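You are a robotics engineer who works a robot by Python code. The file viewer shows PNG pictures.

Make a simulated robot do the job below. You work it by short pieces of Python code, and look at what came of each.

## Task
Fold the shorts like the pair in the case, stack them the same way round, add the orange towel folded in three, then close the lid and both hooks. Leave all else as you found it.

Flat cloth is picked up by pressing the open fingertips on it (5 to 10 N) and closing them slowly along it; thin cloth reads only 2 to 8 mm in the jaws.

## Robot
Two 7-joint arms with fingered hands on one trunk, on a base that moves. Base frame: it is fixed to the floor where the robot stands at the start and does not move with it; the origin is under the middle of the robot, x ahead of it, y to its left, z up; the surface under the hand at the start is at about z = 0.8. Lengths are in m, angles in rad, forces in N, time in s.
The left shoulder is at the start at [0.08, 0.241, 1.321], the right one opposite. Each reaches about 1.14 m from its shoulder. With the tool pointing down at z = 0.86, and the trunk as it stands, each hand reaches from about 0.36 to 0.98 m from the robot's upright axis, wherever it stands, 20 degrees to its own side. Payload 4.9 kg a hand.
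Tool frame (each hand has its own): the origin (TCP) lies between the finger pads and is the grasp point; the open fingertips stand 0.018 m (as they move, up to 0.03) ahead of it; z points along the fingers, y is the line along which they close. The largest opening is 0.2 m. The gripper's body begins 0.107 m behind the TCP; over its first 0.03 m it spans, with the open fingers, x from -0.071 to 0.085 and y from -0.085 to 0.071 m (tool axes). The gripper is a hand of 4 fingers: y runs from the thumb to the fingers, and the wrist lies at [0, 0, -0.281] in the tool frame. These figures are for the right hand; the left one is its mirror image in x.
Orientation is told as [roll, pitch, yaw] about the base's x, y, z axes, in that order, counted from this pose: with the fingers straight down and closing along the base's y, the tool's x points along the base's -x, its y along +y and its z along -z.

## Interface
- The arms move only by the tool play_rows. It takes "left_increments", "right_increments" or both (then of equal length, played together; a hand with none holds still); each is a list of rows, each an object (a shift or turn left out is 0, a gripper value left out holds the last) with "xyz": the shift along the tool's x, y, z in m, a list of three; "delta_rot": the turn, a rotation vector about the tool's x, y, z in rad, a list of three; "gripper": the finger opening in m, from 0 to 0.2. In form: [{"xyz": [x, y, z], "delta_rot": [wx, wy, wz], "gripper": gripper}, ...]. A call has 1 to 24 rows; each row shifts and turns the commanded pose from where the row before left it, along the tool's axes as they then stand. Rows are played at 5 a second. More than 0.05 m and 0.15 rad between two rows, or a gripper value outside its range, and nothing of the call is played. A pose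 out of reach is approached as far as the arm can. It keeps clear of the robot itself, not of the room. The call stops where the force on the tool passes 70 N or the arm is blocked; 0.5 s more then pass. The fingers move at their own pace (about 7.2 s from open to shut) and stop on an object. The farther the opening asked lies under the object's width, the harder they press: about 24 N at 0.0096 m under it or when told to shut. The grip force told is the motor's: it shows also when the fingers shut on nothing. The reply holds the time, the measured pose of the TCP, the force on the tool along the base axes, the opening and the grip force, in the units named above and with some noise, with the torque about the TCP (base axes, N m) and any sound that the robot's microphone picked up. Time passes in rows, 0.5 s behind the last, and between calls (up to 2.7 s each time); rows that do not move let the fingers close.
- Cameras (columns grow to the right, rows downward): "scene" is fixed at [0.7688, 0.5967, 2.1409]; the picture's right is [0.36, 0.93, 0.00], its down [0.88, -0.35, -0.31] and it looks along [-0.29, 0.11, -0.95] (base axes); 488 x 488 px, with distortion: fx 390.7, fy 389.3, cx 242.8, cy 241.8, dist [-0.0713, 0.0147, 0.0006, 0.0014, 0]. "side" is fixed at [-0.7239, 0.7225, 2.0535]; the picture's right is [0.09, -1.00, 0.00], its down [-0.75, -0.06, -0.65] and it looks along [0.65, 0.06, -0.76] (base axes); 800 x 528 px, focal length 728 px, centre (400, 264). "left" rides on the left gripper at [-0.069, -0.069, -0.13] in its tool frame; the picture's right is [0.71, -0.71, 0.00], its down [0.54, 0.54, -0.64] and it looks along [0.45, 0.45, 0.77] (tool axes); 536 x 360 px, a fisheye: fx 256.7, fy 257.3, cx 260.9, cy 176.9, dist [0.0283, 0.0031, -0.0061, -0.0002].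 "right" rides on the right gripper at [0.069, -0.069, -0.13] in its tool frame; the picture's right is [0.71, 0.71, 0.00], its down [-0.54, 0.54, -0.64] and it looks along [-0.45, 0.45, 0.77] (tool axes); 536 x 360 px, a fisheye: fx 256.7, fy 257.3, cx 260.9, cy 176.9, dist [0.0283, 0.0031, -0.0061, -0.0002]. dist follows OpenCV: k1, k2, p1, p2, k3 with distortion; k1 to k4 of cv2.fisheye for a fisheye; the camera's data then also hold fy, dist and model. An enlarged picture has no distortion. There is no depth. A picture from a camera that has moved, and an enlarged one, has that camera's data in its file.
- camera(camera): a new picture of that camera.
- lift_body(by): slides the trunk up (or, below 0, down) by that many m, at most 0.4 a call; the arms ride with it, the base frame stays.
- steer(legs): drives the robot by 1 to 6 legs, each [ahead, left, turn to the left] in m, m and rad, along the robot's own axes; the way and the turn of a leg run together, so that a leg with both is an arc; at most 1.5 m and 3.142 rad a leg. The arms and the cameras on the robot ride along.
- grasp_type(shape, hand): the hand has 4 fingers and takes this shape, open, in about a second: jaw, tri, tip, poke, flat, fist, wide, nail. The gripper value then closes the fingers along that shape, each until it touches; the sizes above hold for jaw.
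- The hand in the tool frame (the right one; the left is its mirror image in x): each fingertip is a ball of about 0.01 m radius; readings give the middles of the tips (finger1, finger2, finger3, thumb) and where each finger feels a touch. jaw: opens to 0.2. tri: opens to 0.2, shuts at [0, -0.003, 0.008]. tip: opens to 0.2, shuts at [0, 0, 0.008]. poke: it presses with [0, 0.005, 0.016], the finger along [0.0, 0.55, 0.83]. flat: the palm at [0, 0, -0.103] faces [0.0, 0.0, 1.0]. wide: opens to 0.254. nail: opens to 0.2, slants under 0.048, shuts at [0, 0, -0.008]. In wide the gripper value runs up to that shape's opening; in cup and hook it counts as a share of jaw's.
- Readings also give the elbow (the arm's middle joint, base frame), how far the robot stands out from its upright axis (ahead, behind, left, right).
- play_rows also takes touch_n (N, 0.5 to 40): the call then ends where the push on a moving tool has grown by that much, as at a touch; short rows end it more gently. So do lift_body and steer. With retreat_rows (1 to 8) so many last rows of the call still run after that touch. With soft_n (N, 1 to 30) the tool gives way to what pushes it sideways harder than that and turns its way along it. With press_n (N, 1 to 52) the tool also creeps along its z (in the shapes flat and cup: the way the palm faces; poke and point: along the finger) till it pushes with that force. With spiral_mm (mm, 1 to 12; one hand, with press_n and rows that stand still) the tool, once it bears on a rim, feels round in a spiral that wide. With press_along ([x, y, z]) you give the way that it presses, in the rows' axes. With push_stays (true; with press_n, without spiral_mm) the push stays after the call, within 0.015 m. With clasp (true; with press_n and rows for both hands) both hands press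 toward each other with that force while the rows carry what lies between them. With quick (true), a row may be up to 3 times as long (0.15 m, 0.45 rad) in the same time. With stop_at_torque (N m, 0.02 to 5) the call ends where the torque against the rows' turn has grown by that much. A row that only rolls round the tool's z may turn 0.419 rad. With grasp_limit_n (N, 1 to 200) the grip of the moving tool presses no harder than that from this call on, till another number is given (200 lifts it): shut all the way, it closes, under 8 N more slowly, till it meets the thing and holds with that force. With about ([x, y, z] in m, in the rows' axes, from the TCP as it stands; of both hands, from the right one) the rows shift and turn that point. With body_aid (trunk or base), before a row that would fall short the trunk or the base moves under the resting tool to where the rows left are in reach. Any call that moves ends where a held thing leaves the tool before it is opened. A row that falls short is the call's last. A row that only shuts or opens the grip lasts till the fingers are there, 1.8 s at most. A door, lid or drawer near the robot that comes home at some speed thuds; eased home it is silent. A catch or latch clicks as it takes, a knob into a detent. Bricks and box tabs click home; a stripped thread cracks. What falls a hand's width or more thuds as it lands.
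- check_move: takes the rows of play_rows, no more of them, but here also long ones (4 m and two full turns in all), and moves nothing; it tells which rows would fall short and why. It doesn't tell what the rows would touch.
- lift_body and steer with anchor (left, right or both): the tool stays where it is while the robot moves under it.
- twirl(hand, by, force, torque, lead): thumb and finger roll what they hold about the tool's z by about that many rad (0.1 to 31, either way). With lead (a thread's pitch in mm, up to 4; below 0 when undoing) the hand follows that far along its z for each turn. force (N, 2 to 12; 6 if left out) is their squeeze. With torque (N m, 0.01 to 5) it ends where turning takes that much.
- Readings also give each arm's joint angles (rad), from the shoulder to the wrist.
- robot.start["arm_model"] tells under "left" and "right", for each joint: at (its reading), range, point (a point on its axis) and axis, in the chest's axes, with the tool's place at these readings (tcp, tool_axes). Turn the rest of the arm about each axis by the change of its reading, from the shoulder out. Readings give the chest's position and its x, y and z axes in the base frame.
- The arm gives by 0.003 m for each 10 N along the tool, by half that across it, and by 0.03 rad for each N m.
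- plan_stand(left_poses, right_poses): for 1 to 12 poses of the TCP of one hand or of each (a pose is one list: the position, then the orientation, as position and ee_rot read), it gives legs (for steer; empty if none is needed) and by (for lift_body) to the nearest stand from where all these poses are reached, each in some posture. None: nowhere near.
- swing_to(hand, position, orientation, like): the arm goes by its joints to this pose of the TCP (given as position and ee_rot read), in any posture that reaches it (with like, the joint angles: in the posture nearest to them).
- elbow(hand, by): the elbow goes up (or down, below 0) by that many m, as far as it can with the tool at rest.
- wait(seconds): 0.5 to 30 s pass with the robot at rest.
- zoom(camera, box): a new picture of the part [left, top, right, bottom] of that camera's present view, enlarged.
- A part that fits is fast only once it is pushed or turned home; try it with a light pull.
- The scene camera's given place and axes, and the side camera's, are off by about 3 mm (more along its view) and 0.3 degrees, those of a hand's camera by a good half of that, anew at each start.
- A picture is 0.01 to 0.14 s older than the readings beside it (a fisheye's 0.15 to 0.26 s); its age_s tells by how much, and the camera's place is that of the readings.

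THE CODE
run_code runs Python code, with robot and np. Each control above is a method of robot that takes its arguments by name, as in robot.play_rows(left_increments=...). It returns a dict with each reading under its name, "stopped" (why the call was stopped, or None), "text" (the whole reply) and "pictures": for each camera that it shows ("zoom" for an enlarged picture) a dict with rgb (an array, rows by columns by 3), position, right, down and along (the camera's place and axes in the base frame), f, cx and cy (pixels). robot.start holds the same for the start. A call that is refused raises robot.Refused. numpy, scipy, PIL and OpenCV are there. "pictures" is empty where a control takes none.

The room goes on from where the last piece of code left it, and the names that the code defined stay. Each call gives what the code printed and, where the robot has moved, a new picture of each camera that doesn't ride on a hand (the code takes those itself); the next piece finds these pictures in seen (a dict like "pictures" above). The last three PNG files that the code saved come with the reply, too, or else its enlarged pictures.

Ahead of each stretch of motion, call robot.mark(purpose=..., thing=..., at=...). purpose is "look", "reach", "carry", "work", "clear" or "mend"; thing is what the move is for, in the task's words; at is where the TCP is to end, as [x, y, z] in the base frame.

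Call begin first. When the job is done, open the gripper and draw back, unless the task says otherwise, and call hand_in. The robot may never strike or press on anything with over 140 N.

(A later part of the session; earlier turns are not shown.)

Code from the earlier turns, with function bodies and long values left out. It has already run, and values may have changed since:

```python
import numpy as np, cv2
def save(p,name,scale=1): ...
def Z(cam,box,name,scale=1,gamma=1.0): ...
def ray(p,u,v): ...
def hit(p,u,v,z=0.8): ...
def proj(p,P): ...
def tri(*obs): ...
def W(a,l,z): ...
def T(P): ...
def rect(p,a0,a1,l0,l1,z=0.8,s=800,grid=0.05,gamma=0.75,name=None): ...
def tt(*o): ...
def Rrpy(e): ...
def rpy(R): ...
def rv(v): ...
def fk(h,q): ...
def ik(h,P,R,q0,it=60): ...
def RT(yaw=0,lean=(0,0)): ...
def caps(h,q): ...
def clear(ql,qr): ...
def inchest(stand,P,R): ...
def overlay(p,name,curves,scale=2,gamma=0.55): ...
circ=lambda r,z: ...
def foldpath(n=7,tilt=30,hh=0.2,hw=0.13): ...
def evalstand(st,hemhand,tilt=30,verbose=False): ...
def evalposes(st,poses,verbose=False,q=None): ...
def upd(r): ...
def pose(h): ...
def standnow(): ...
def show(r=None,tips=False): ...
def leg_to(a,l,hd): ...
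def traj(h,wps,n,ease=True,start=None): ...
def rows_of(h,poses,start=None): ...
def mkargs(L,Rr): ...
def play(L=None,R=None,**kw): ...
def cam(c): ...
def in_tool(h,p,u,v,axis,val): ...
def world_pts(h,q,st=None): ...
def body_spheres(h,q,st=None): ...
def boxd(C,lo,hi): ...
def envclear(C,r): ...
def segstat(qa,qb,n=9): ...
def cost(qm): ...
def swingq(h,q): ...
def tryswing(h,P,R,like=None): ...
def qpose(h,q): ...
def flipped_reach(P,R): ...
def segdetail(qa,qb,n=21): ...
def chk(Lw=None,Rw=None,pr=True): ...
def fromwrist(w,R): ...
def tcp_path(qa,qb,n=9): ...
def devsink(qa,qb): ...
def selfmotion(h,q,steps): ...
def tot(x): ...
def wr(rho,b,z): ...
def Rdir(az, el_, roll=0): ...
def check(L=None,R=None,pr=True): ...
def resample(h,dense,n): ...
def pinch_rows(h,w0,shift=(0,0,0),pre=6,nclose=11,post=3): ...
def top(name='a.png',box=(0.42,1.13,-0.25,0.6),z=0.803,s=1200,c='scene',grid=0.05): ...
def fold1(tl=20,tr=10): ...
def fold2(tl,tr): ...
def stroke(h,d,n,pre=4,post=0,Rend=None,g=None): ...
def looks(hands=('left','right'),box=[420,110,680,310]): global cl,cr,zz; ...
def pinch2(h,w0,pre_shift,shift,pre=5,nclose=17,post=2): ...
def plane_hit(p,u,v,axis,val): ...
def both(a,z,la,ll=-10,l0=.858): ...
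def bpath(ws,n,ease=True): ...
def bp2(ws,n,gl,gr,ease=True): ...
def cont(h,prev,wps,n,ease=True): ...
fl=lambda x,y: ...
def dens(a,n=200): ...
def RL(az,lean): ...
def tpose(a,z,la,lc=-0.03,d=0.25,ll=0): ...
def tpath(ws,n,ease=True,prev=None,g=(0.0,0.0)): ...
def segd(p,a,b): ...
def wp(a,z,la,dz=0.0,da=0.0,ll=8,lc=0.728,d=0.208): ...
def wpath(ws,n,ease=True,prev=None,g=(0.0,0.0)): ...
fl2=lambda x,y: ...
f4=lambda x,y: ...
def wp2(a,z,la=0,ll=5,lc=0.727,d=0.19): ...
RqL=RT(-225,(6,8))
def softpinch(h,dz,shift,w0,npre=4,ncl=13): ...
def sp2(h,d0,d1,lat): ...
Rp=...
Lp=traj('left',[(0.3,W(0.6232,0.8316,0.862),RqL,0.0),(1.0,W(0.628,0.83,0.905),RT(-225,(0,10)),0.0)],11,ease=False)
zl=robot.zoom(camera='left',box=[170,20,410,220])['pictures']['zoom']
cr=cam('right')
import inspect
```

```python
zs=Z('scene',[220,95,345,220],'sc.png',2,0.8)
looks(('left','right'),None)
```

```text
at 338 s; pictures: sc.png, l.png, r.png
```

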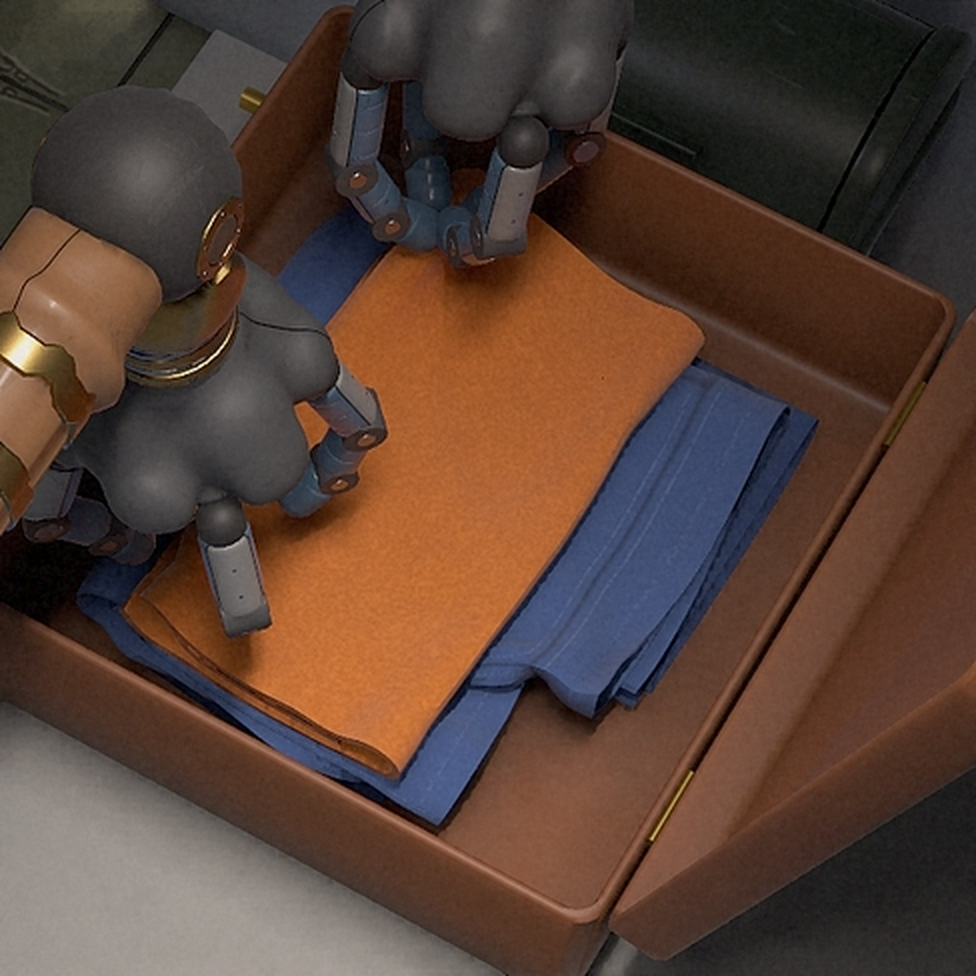

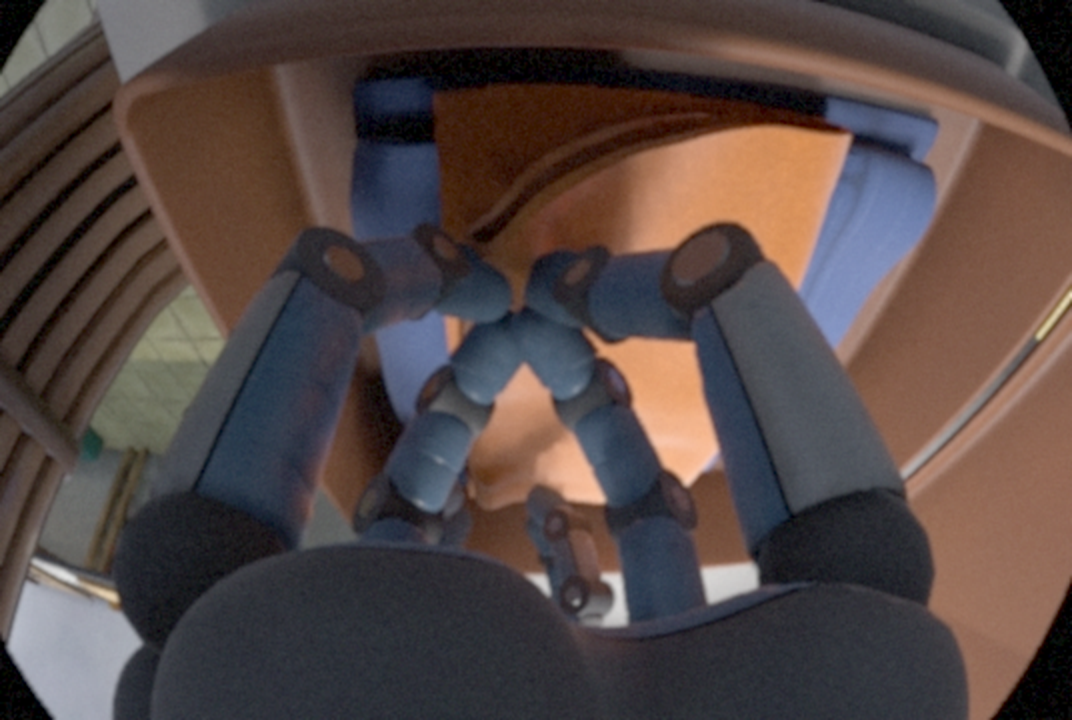

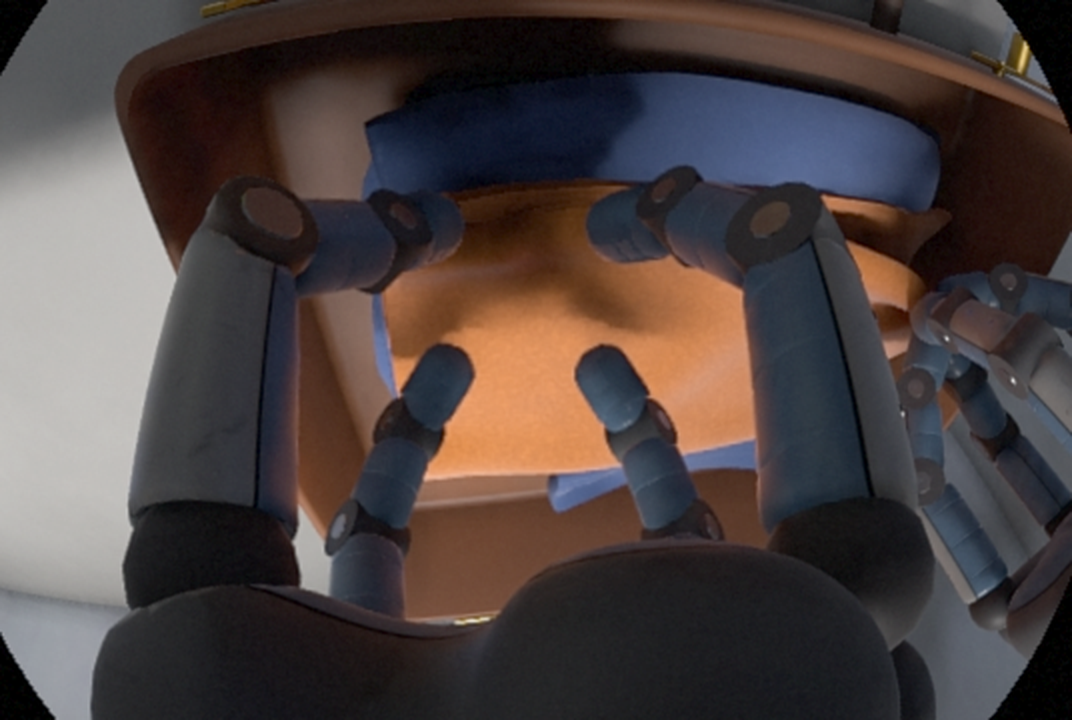

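```python
zr=Z('right',[150,40,400,230],'zr.png',2,0.6)
zl=Z('left',[170,20,470,200],'zl.png',2,0.55)
zs2=Z('scene',[225,160,285,205],'sc2.png',2,0.65)
```

```text
at 338 s; pictures: zr.png, zl.png, sc2.png
```

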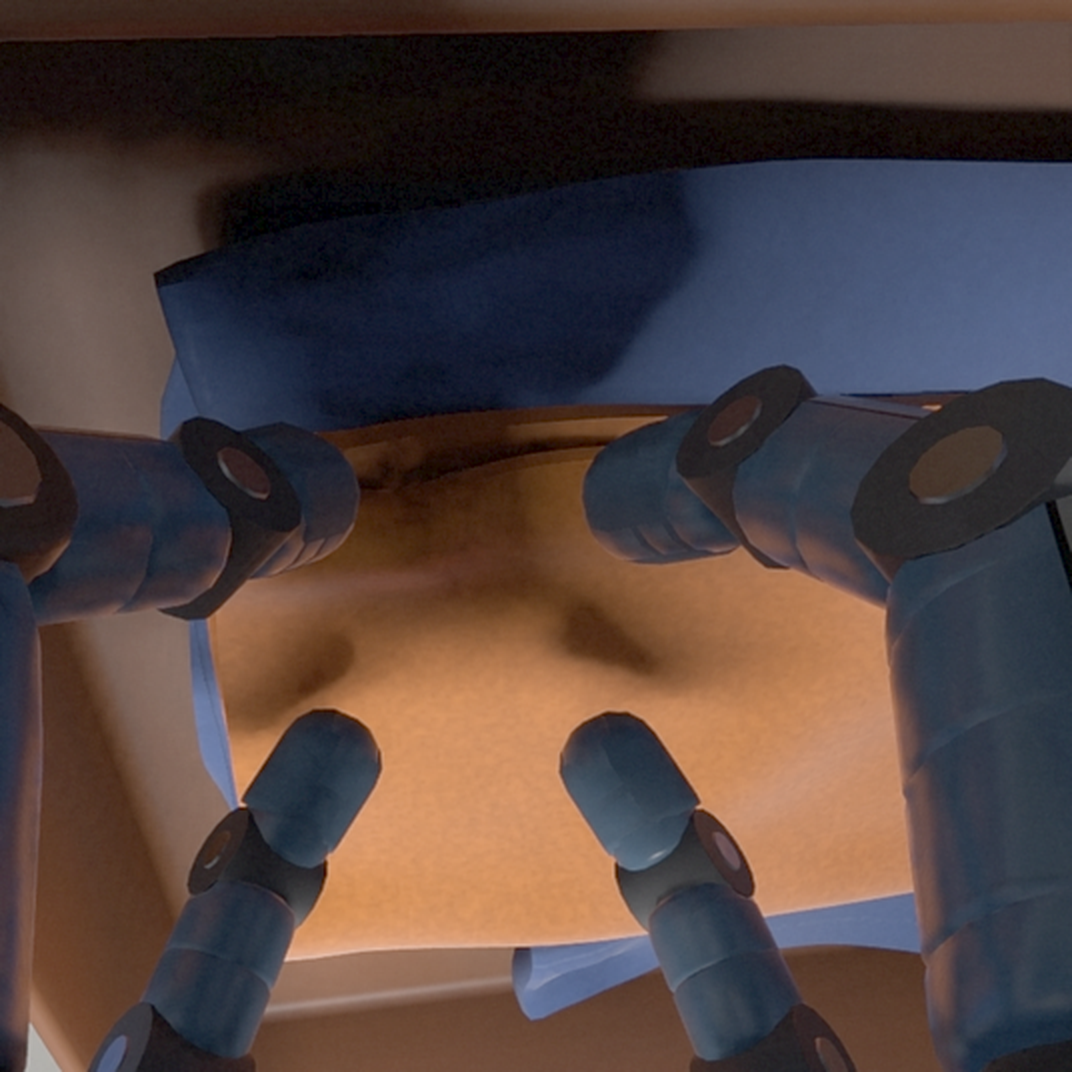

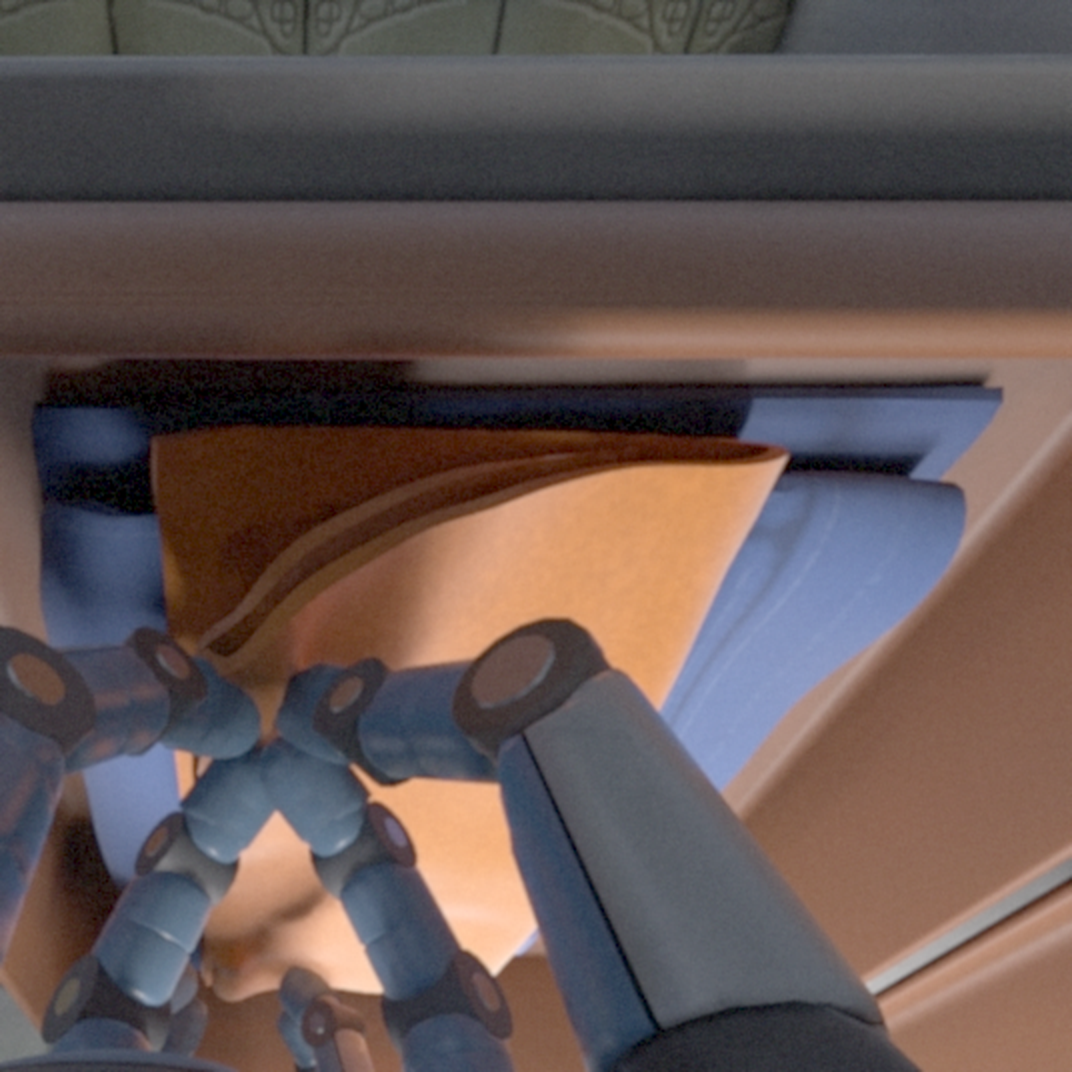

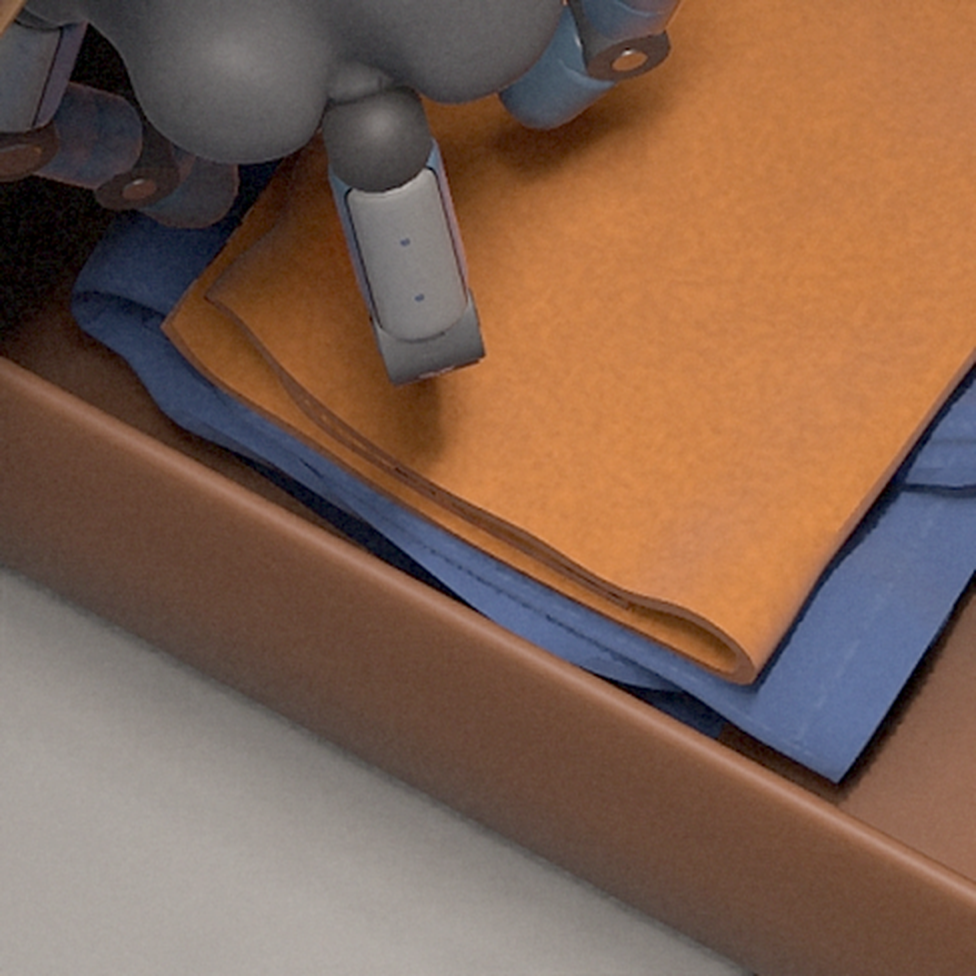

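```python
f=lambda p,x,y,z:T(hit(p,x/2,y/2,z)).round(4)
print(zr['rgb'].shape,zs2['rgb'].shape,zl['rgb'].shape)
for z in (0.84,0.85,0.86):
    print(z,'E2',f(zr,500,407,z),f(zr,340,430,z),'X front',f(zr,500,455,z),f(zr,370,487,z),'ridge',f(zr,500,575,z),f(zr,300,595,z))
print('E2 corner',[f(zs2,163,325,z) for z in(0.835,0.845)],'X corner',[f(zs2,207,295,z) for z in (0.845,0.855,0.865)])
print('E1',[f(zs2,628,607,z) for z in(0.835,0.845)],'Y',[f(zs2,752,675,z) for z in(0.835,0.845)])
print('shorts corner',tt((zr,157/2,273/2),(zs2,72/2,290/2)))
print('left: E2',[f(zl,152,437,z) for z in(0.835,0.845)],'E1',[f(zl,592,456,z) for z in(0.835,0.845)],'Y',[f(zl,787,453,z) for z in(0.835,0.845)])
print('X left corner',[f(zl,197,650,z) for z in(0.87,0.885,0.9)])
print(T(np.array(zr['position'])))
```

```text
(536, 536, 3) (488, 488, 3) (536, 536, 3)
0.84 E2 [0.5846 0.6517 0.84  ] [0.5875 0.6195 0.84  ] X front [0.5949 0.652  0.84  ] [0.6003 0.6247 0.84  ] ridge [0.6245 0.653  0.84  ] [0.626  0.6072 0.84  ]
0.85 E2 [0.5801 0.6499 0.85  ] [0.5829 0.6195 0.85  ] X front [0.5898 0.6502 0.85  ] [0.5949 0.6244 0.85  ] ridge [0.6178 0.6511 0.85  ] [0.6191 0.6079 0.85  ]
0.86 E2 [0.5756 0.6481 0.86  ] [0.5782 0.6195 0.86  ] X front [0.5848 0.6483 0.86  ] [0.5896 0.6241 0.86  ] ridge [0.611  0.6492 0.86  ] [0.6123 0.6086 0.86  ]
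E2 corner [array([0.5873, 0.5892, 0.835 ]), array([0.5902, 0.5847, 0.845 ])] X corner [array([0.5949, 0.5964, 0.845 ]), array([0.5978, 0.5918, 0.855 ]), array([0.6007, 0.5873, 0.865 ])]
E1 [array([0.7151, 0.5822, 0.835 ]), array([0.7171, 0.5777, 0.845 ])] Y [array([0.7476, 0.5819, 0.835 ]), array([0.7493, 0.5774, 0.845 ])]
shorts corner (array([0.5616, 0.589 , 0.8272]), array([0.0008, 0.0008]))
left: E2 [array([0.5956, 0.88  , 0.835 ]), array([0.5973, 0.8838, 0.845 ])] E1 [array([0.7107, 0.8756, 0.835 ]), array([0.7061, 0.8796, 0.845 ])] Y [array([0.7613, 0.8764, 0.835 ]), array([0.7539, 0.8804, 0.845 ])]
X left corner [array([0.6064, 0.8393, 0.87  ]), array([0.6086, 0.8506, 0.885 ]), array([0.6108, 0.8619, 0.9   ])]
[0.506  0.6196 1.0156]
at 338 s; pictures: none, as the robot has not moved
```

```python
robot.mark(purpose='mend',thing='orange towel',at=list(map(float,W(0.623,0.637,0.863))))
R1=traj('right',[(0.45,W(0.622,0.637,0.880),RT(-45,(0,-10)),None),(1,W(0.623,0.637,0.858),RT(-45,(0,-10)),None)],9,ease=False)
if check(None,R1):
    r=play(None,R1,touch_n=5); show(tips=True)
    zr=Z('right',[150,40,400,230],'zr.png',2,0.6)
    zs2=Z('scene',[225,160,285,205],'sc2.png',2,0.65)
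```

```text
check: every row is in reach
t 340.4 stopped stopped in row 9 (right hand): the force on the tool changed by as much as was asked; the commanded pose now lies on the row's line, as far along as the tool got stand [0.141 0.689 0.116 1.323]
  left T [0.6283 0.8306 0.9039] zT [-0.01 -0.17 -0.99] yT [-0.71 -0.7   0.12] F [-0.9 -1.8 -2.4] w 0.0223 gf 24.5 q [ 0.98  1.37 -1.84  2.29  1.28 -1.34 -1.02] elb [0.49 1.27 1.22]
    tips [[-0.0147, 0.0012, 0.0039], [0.0026, 0.0099, 0.0029], [0.0053, -0.0013, -0.001], [-0.0001, -0.0132, 0.0045]]
  right T [0.6232 0.6366 0.8634] zT [-0.    0.18 -0.98] yT [0.71 0.69 0.12] F [0.  0.4 0.5] w 0.0607 gf 0.0 q [ 0.81  1.18 -1.82  2.22  1.13 -1.44  0.67] elb [0.53 0.18 1.14]
    tips [[0.0401, 0.0002, 0.0078], [0.0001, 0.0404, 0.0081], [-0.0392, -0.0008, 0.0074], [-0.0005, -0.0386, 0.008]]
  | right joints allow a turn about the tool's z of: [2.618, -4.189]
  | stopped in row 9 (right hand): the force on the tool changed by as much as was asked; the commanded pose now lies on the row's line, as far along as the tool got
at 340 s; pictures: scene, side, zr.png, sc2.png
```

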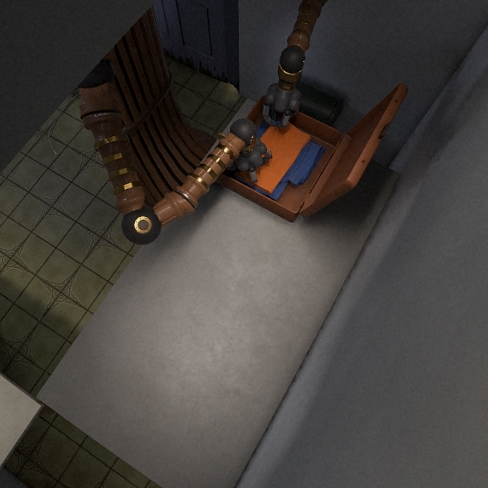

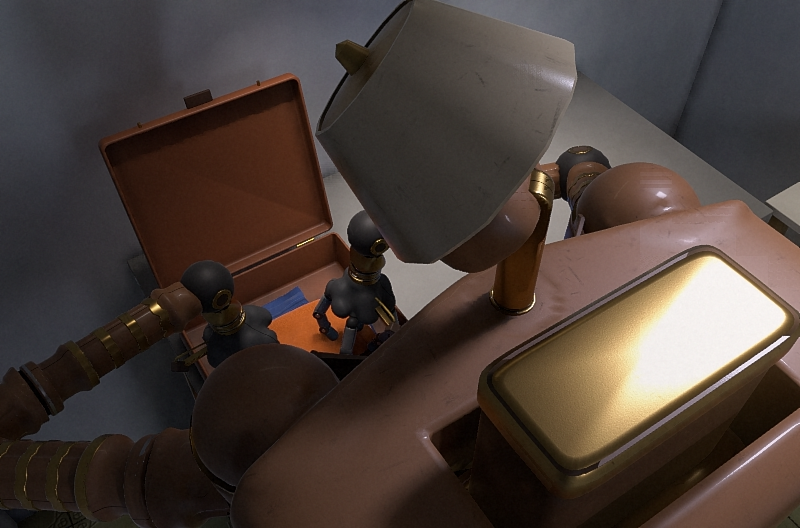

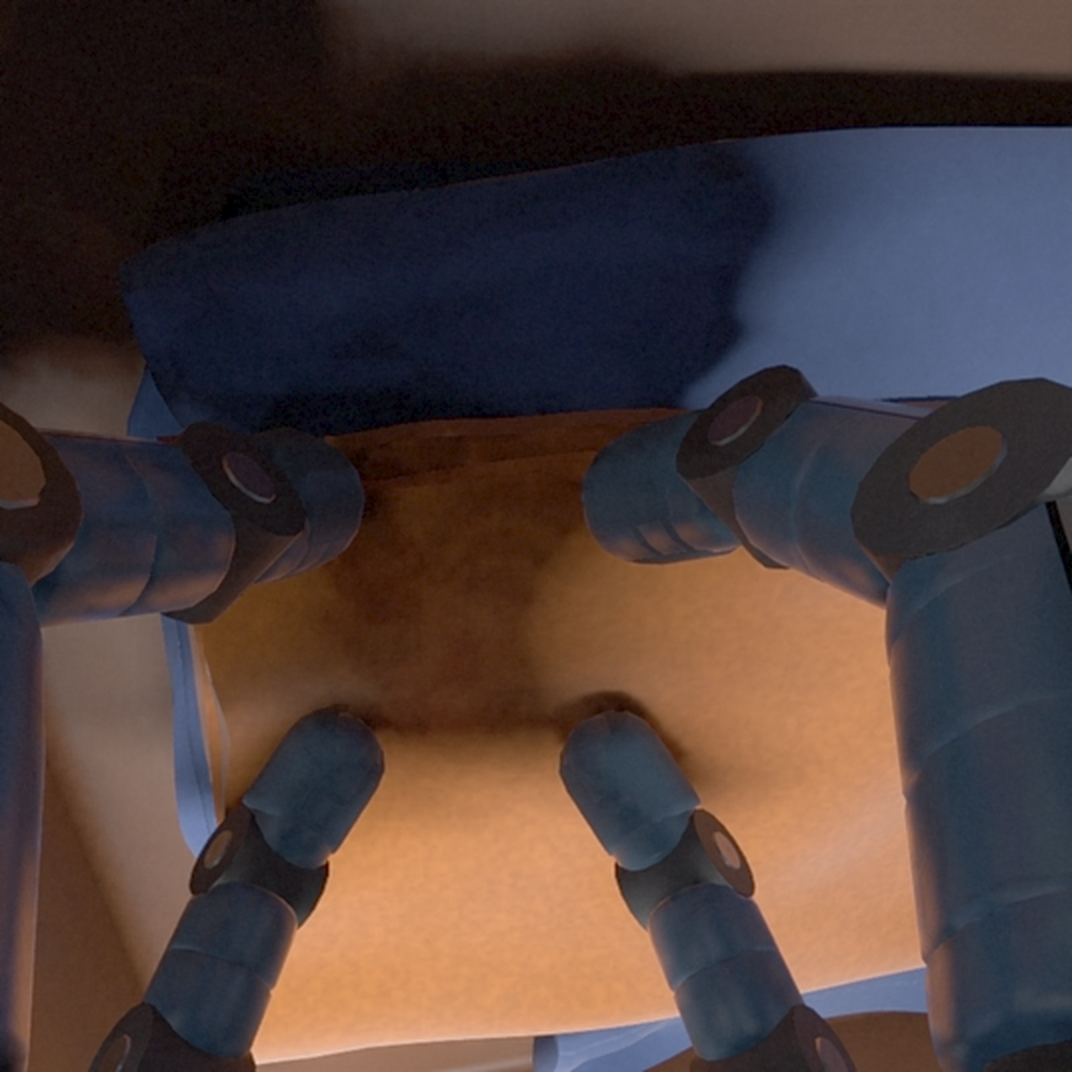

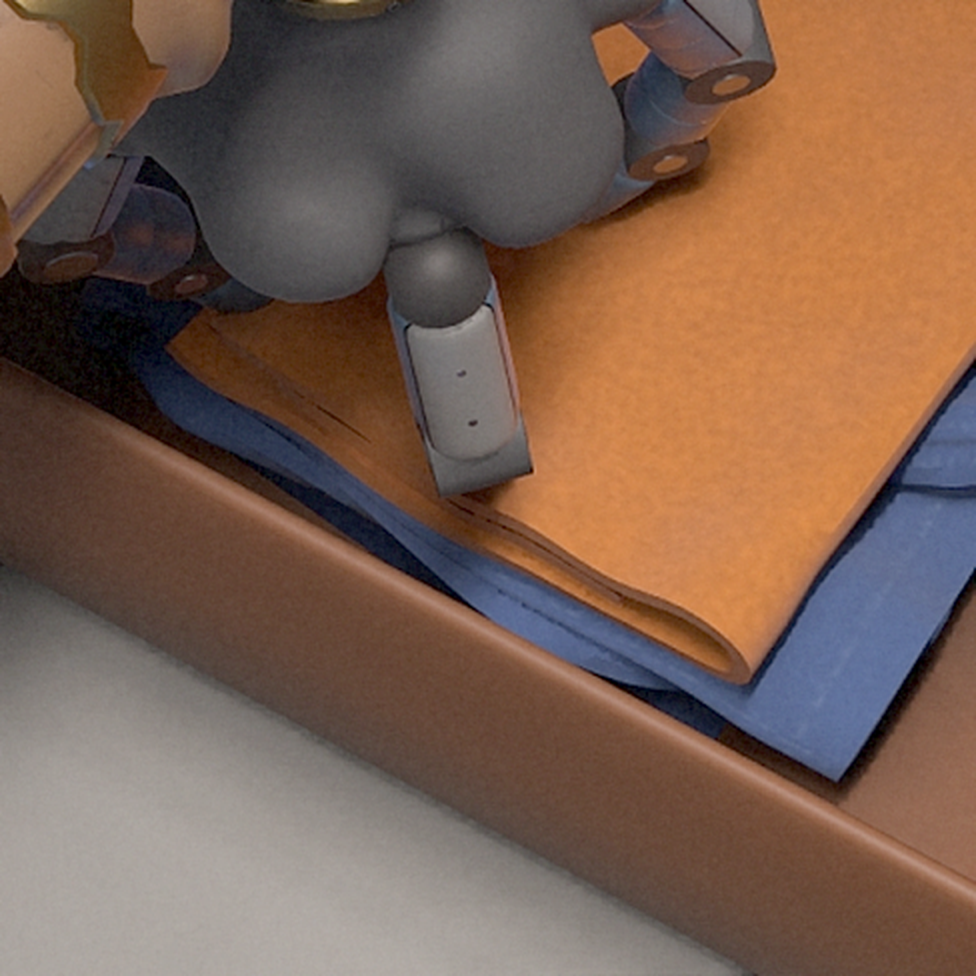

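```python
robot.mark(purpose='mend',thing='orange towel',at=list(map(float,W(0.616,0.631,0.857))))
R1=sp2('right',0.002,0.005,-0.006)
r=play(None,R1); show(tips=True)
zr=Z('right',[150,40,400,230],'zr.png',2,0.6)
zs2=Z('scene',[225,160,285,205],'sc2.png',2,0.65)
```

```text
t 343.5 stopped None stand [0.141 0.689 0.116 1.323]
  left T [0.628  0.83   0.9039] zT [-0.   -0.17 -0.99] yT [-0.71 -0.7   0.12] F [-1.2 -4.1 -2.9] w 0.0223 gf 24.0 q [ 0.98  1.37 -1.84  2.29  1.28 -1.34 -1.02] elb [0.49 1.27 1.22]
    tips [[-0.0147, 0.0012, 0.0039], [0.0026, 0.0099, 0.0029], [0.0053, -0.0013, -0.001], [-0.0001, -0.0132, 0.0045]]
  right T [0.6169 0.6314 0.858 ] zT [ 0.    0.18 -0.98] yT [0.71 0.69 0.13] F [0.5 0.9 6.7] w 0.012 gf 24.2 q [ 0.83  1.17 -1.84  2.23  1.11 -1.44  0.66] elb [0.53 0.18 1.14]
    tips [[0.0149, 0.0031, 0.0073], [-0.0009, 0.014, 0.0057], [-0.0187, 0.0031, 0.0025], [0.0002, -0.0111, 0.0075]]
  | left_mean force: [1.27, -3.47, -2.78]
  | right_mean force: [-0.07, 1.27, 8.0]
  | right joints allow a turn about the tool's z of: [2.793, -4.189]
at 344 s; pictures: scene, side, zr.png, sc2.png
```

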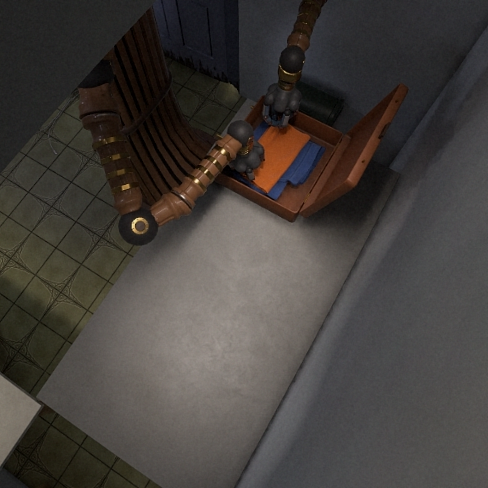

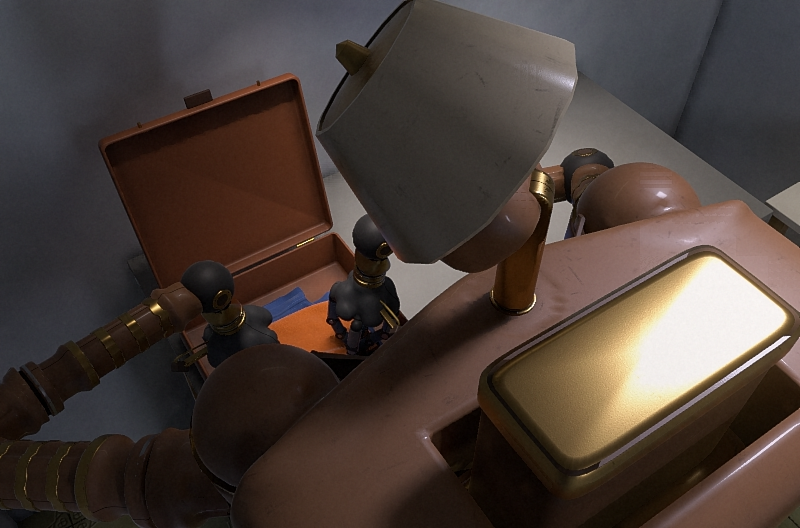

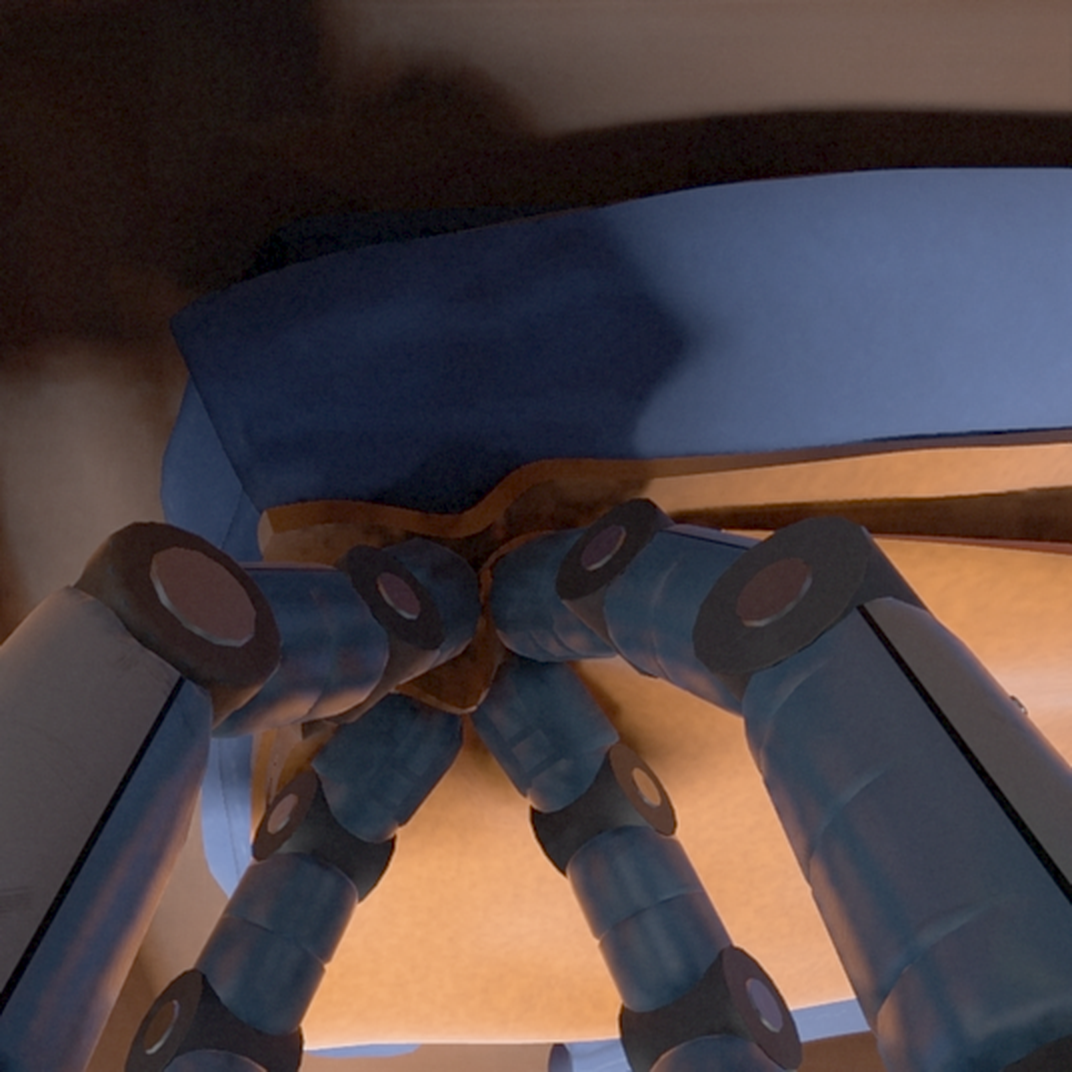

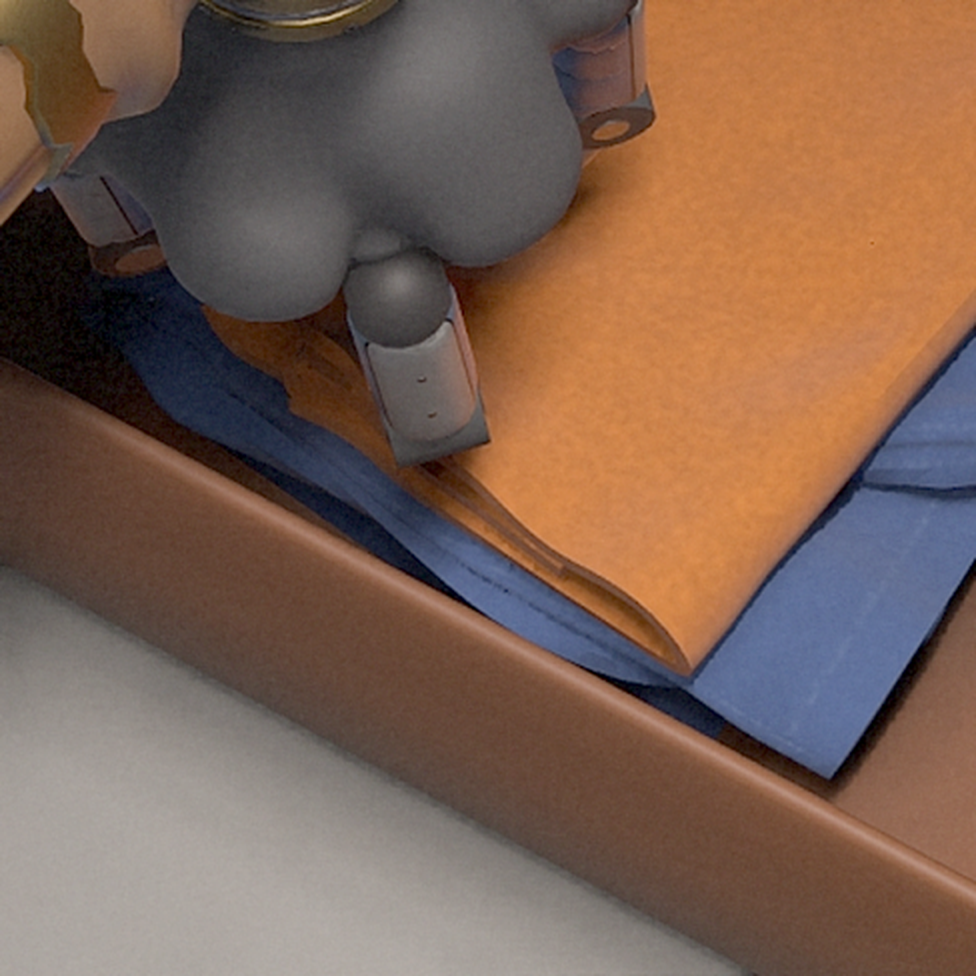

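```python
robot.mark(purpose='mend',thing='orange towel',at=list(map(float,W(0.626,0.634,0.900))))
R1=traj('right',[(0.4,W(0.618,0.632,0.874),RT(-45,(0,-10)),0.0),(1,W(0.626,0.634,0.900),RT(-45,(0,-10)),0.0)],6)
r=play(None,R1); show(tips=True)
zr=Z('right',[150,40,400,230],'zr.png',2,0.6)
zl=Z('left',[170,20,470,200],'zl.png',2,0.55)
zs2=Z('scene',[225,160,285,205],'sc2.png',2,0.65)
```

```text
t 346.1 stopped None stand [0.141 0.689 0.116 1.323]
  left T [0.6282 0.8308 0.904 ] zT [-0.01 -0.17 -0.99] yT [-0.71 -0.7   0.12] F [-1.  -1.9 -2.3] w 0.0223 gf 24.3 q [ 0.98  1.37 -1.84  2.29  1.28 -1.34 -1.02] elb [0.49 1.27 1.22]
    tips [[-0.0147, 0.0012, 0.0039], [0.0026, 0.0099, 0.0029], [0.0053, -0.0013, -0.001], [-0.0001, -0.0132, 0.0045]]
  right T [0.6252 0.6334 0.8978] zT [-0.    0.17 -0.99] yT [0.71 0.7  0.12] F [-1.2  0.3  1. ] w 0.0118 gf 23.6 q [ 0.8   1.21 -1.76  2.25  1.18 -1.49  0.68] elb [0.54 0.18 1.16]
    tips [[0.0149, 0.0031, 0.0073], [-0.0009, 0.014, 0.0057], [-0.0187, 0.0031, 0.0025], [0.0002, -0.0111, 0.0075]]
  | right joints allow a turn about the tool's z of: [2.618, -3.84]
at 346 s; pictures: scene, side, zr.png, zl.png, sc2.png
```

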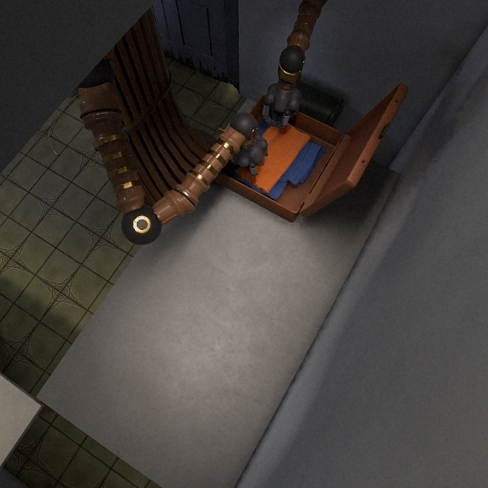

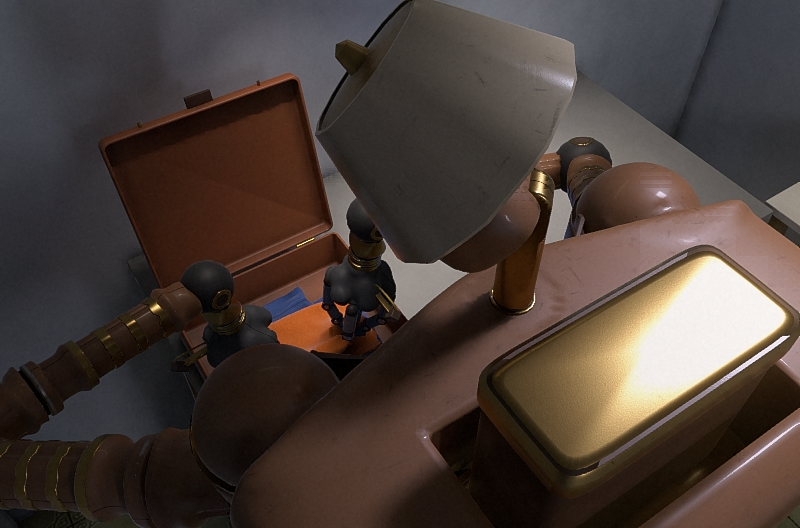

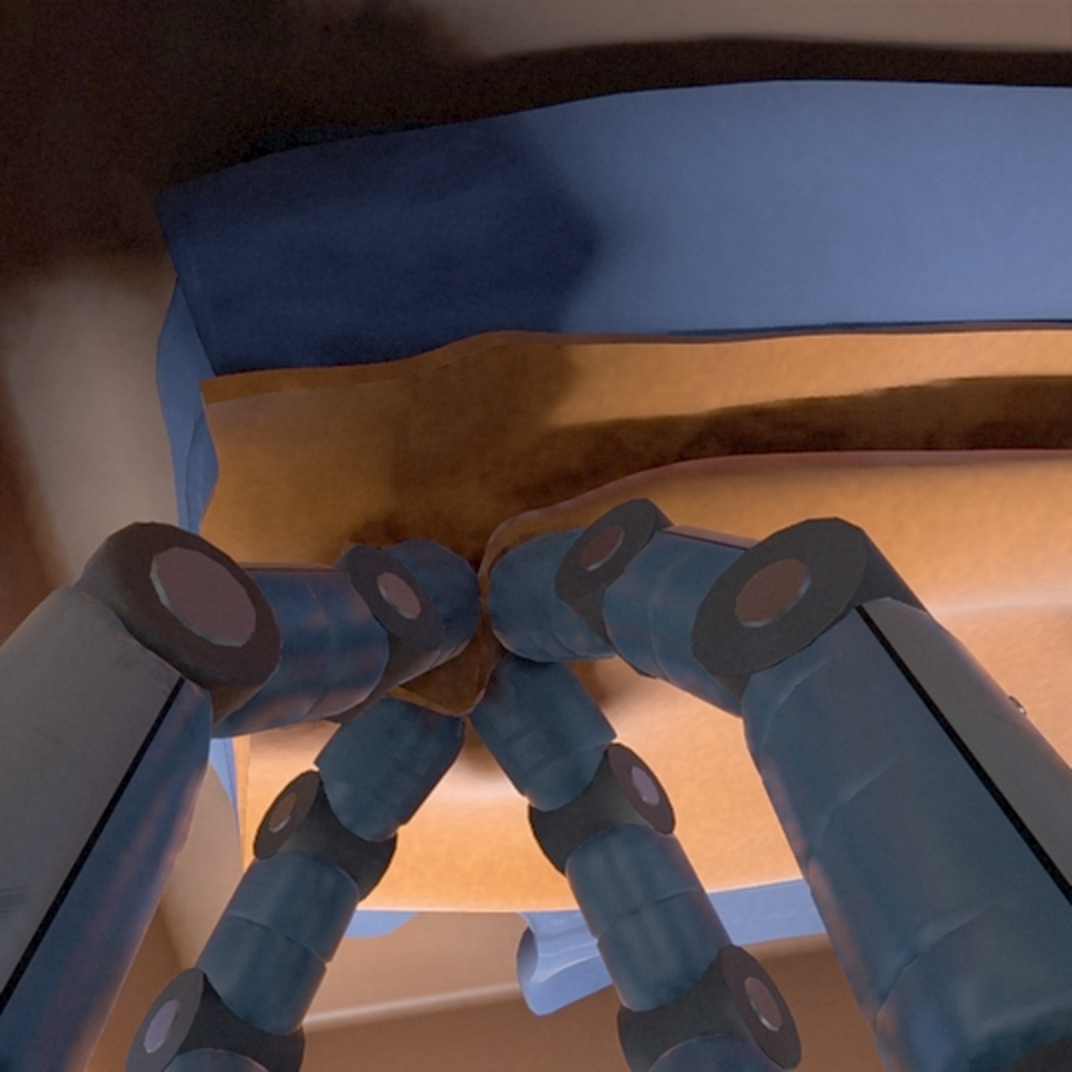

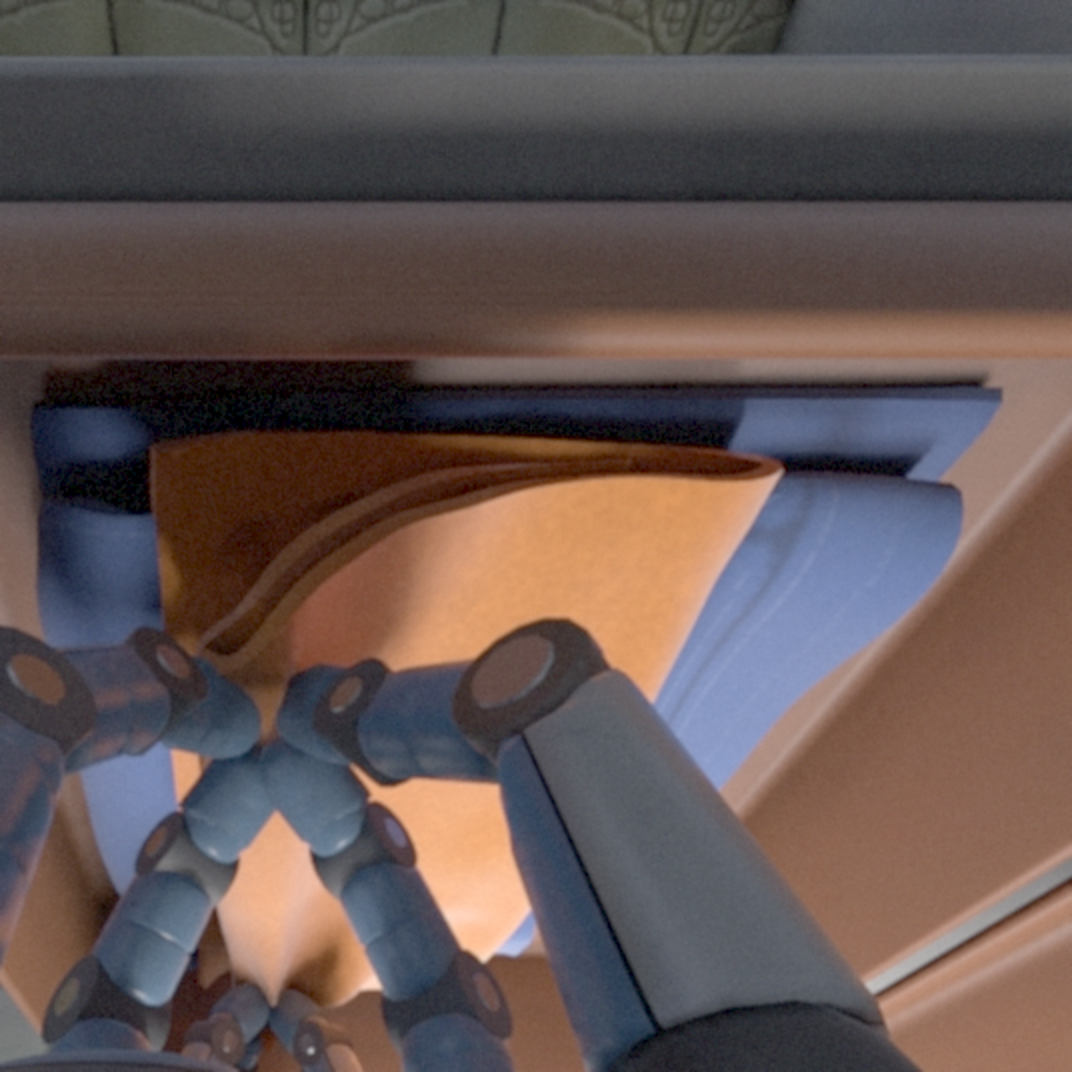

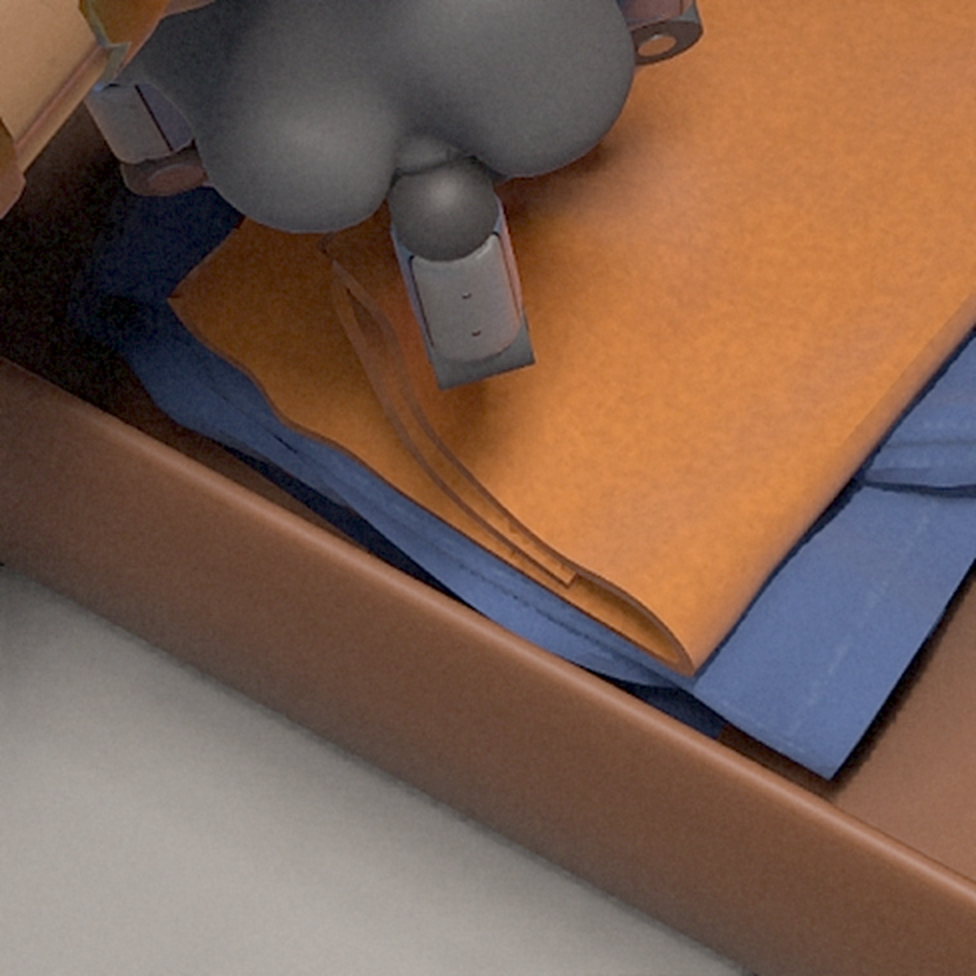

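```python
robot.mark(purpose='work',thing='orange towel',at=list(map(float,W(0.755,0.732,1.008))))
k=dict(lc=0.732,d=0.200)
L1,R1=wpath([(0.3,0.645,0.94,0,0.0,0.004,10,0.732,0.199),(0.65,0.695,0.985,0,0,0.008,10,0.732,0.200),(1,0.755,1.008,0,0,0.012,10,0.732,0.200)],12)
if check(L1,R1):
    r=play(L1,R1); show()
    zl=Z('left',[130,0,470,220],'zl.png',2,0.55)
    zs=Z('scene',[220,95,345,220],'sc.png',2,0.7)
    zr=Z('right',[130,0,420,230],'zr.png',2,0.6)
```

```text
check: every row is in reach
t 349.1 stopped None stand [0.141 0.689 0.116 1.323]
  left T [0.7611 0.8311 1.0084] zT [ 0.   -0.18 -0.98] yT [-0.71 -0.69  0.12] F [-2.4 -1.8 -1.9] w 0.0223 gf 24.4 q [ 0.85  1.48 -1.59  1.99  1.55 -1.43 -1.23] elb [0.54 1.24 1.28]
  right T [0.7491 0.6326 1.0076] zT [ 0.    0.18 -0.98] yT [0.71 0.7  0.12] F [-2.1  0.4 -2.9] w 0.0118 gf 24.2 q [ 0.69  1.36 -1.5   1.98  1.45 -1.55  0.49] elb [0.59 0.2  1.23]
  | left joints allow a turn about the tool's z of: [1.745, -4.189]
  | right joints allow a turn about the tool's z of: [2.618, -3.491]
at 350 s; pictures: scene, side, zl.png, sc.png, zr.png
```

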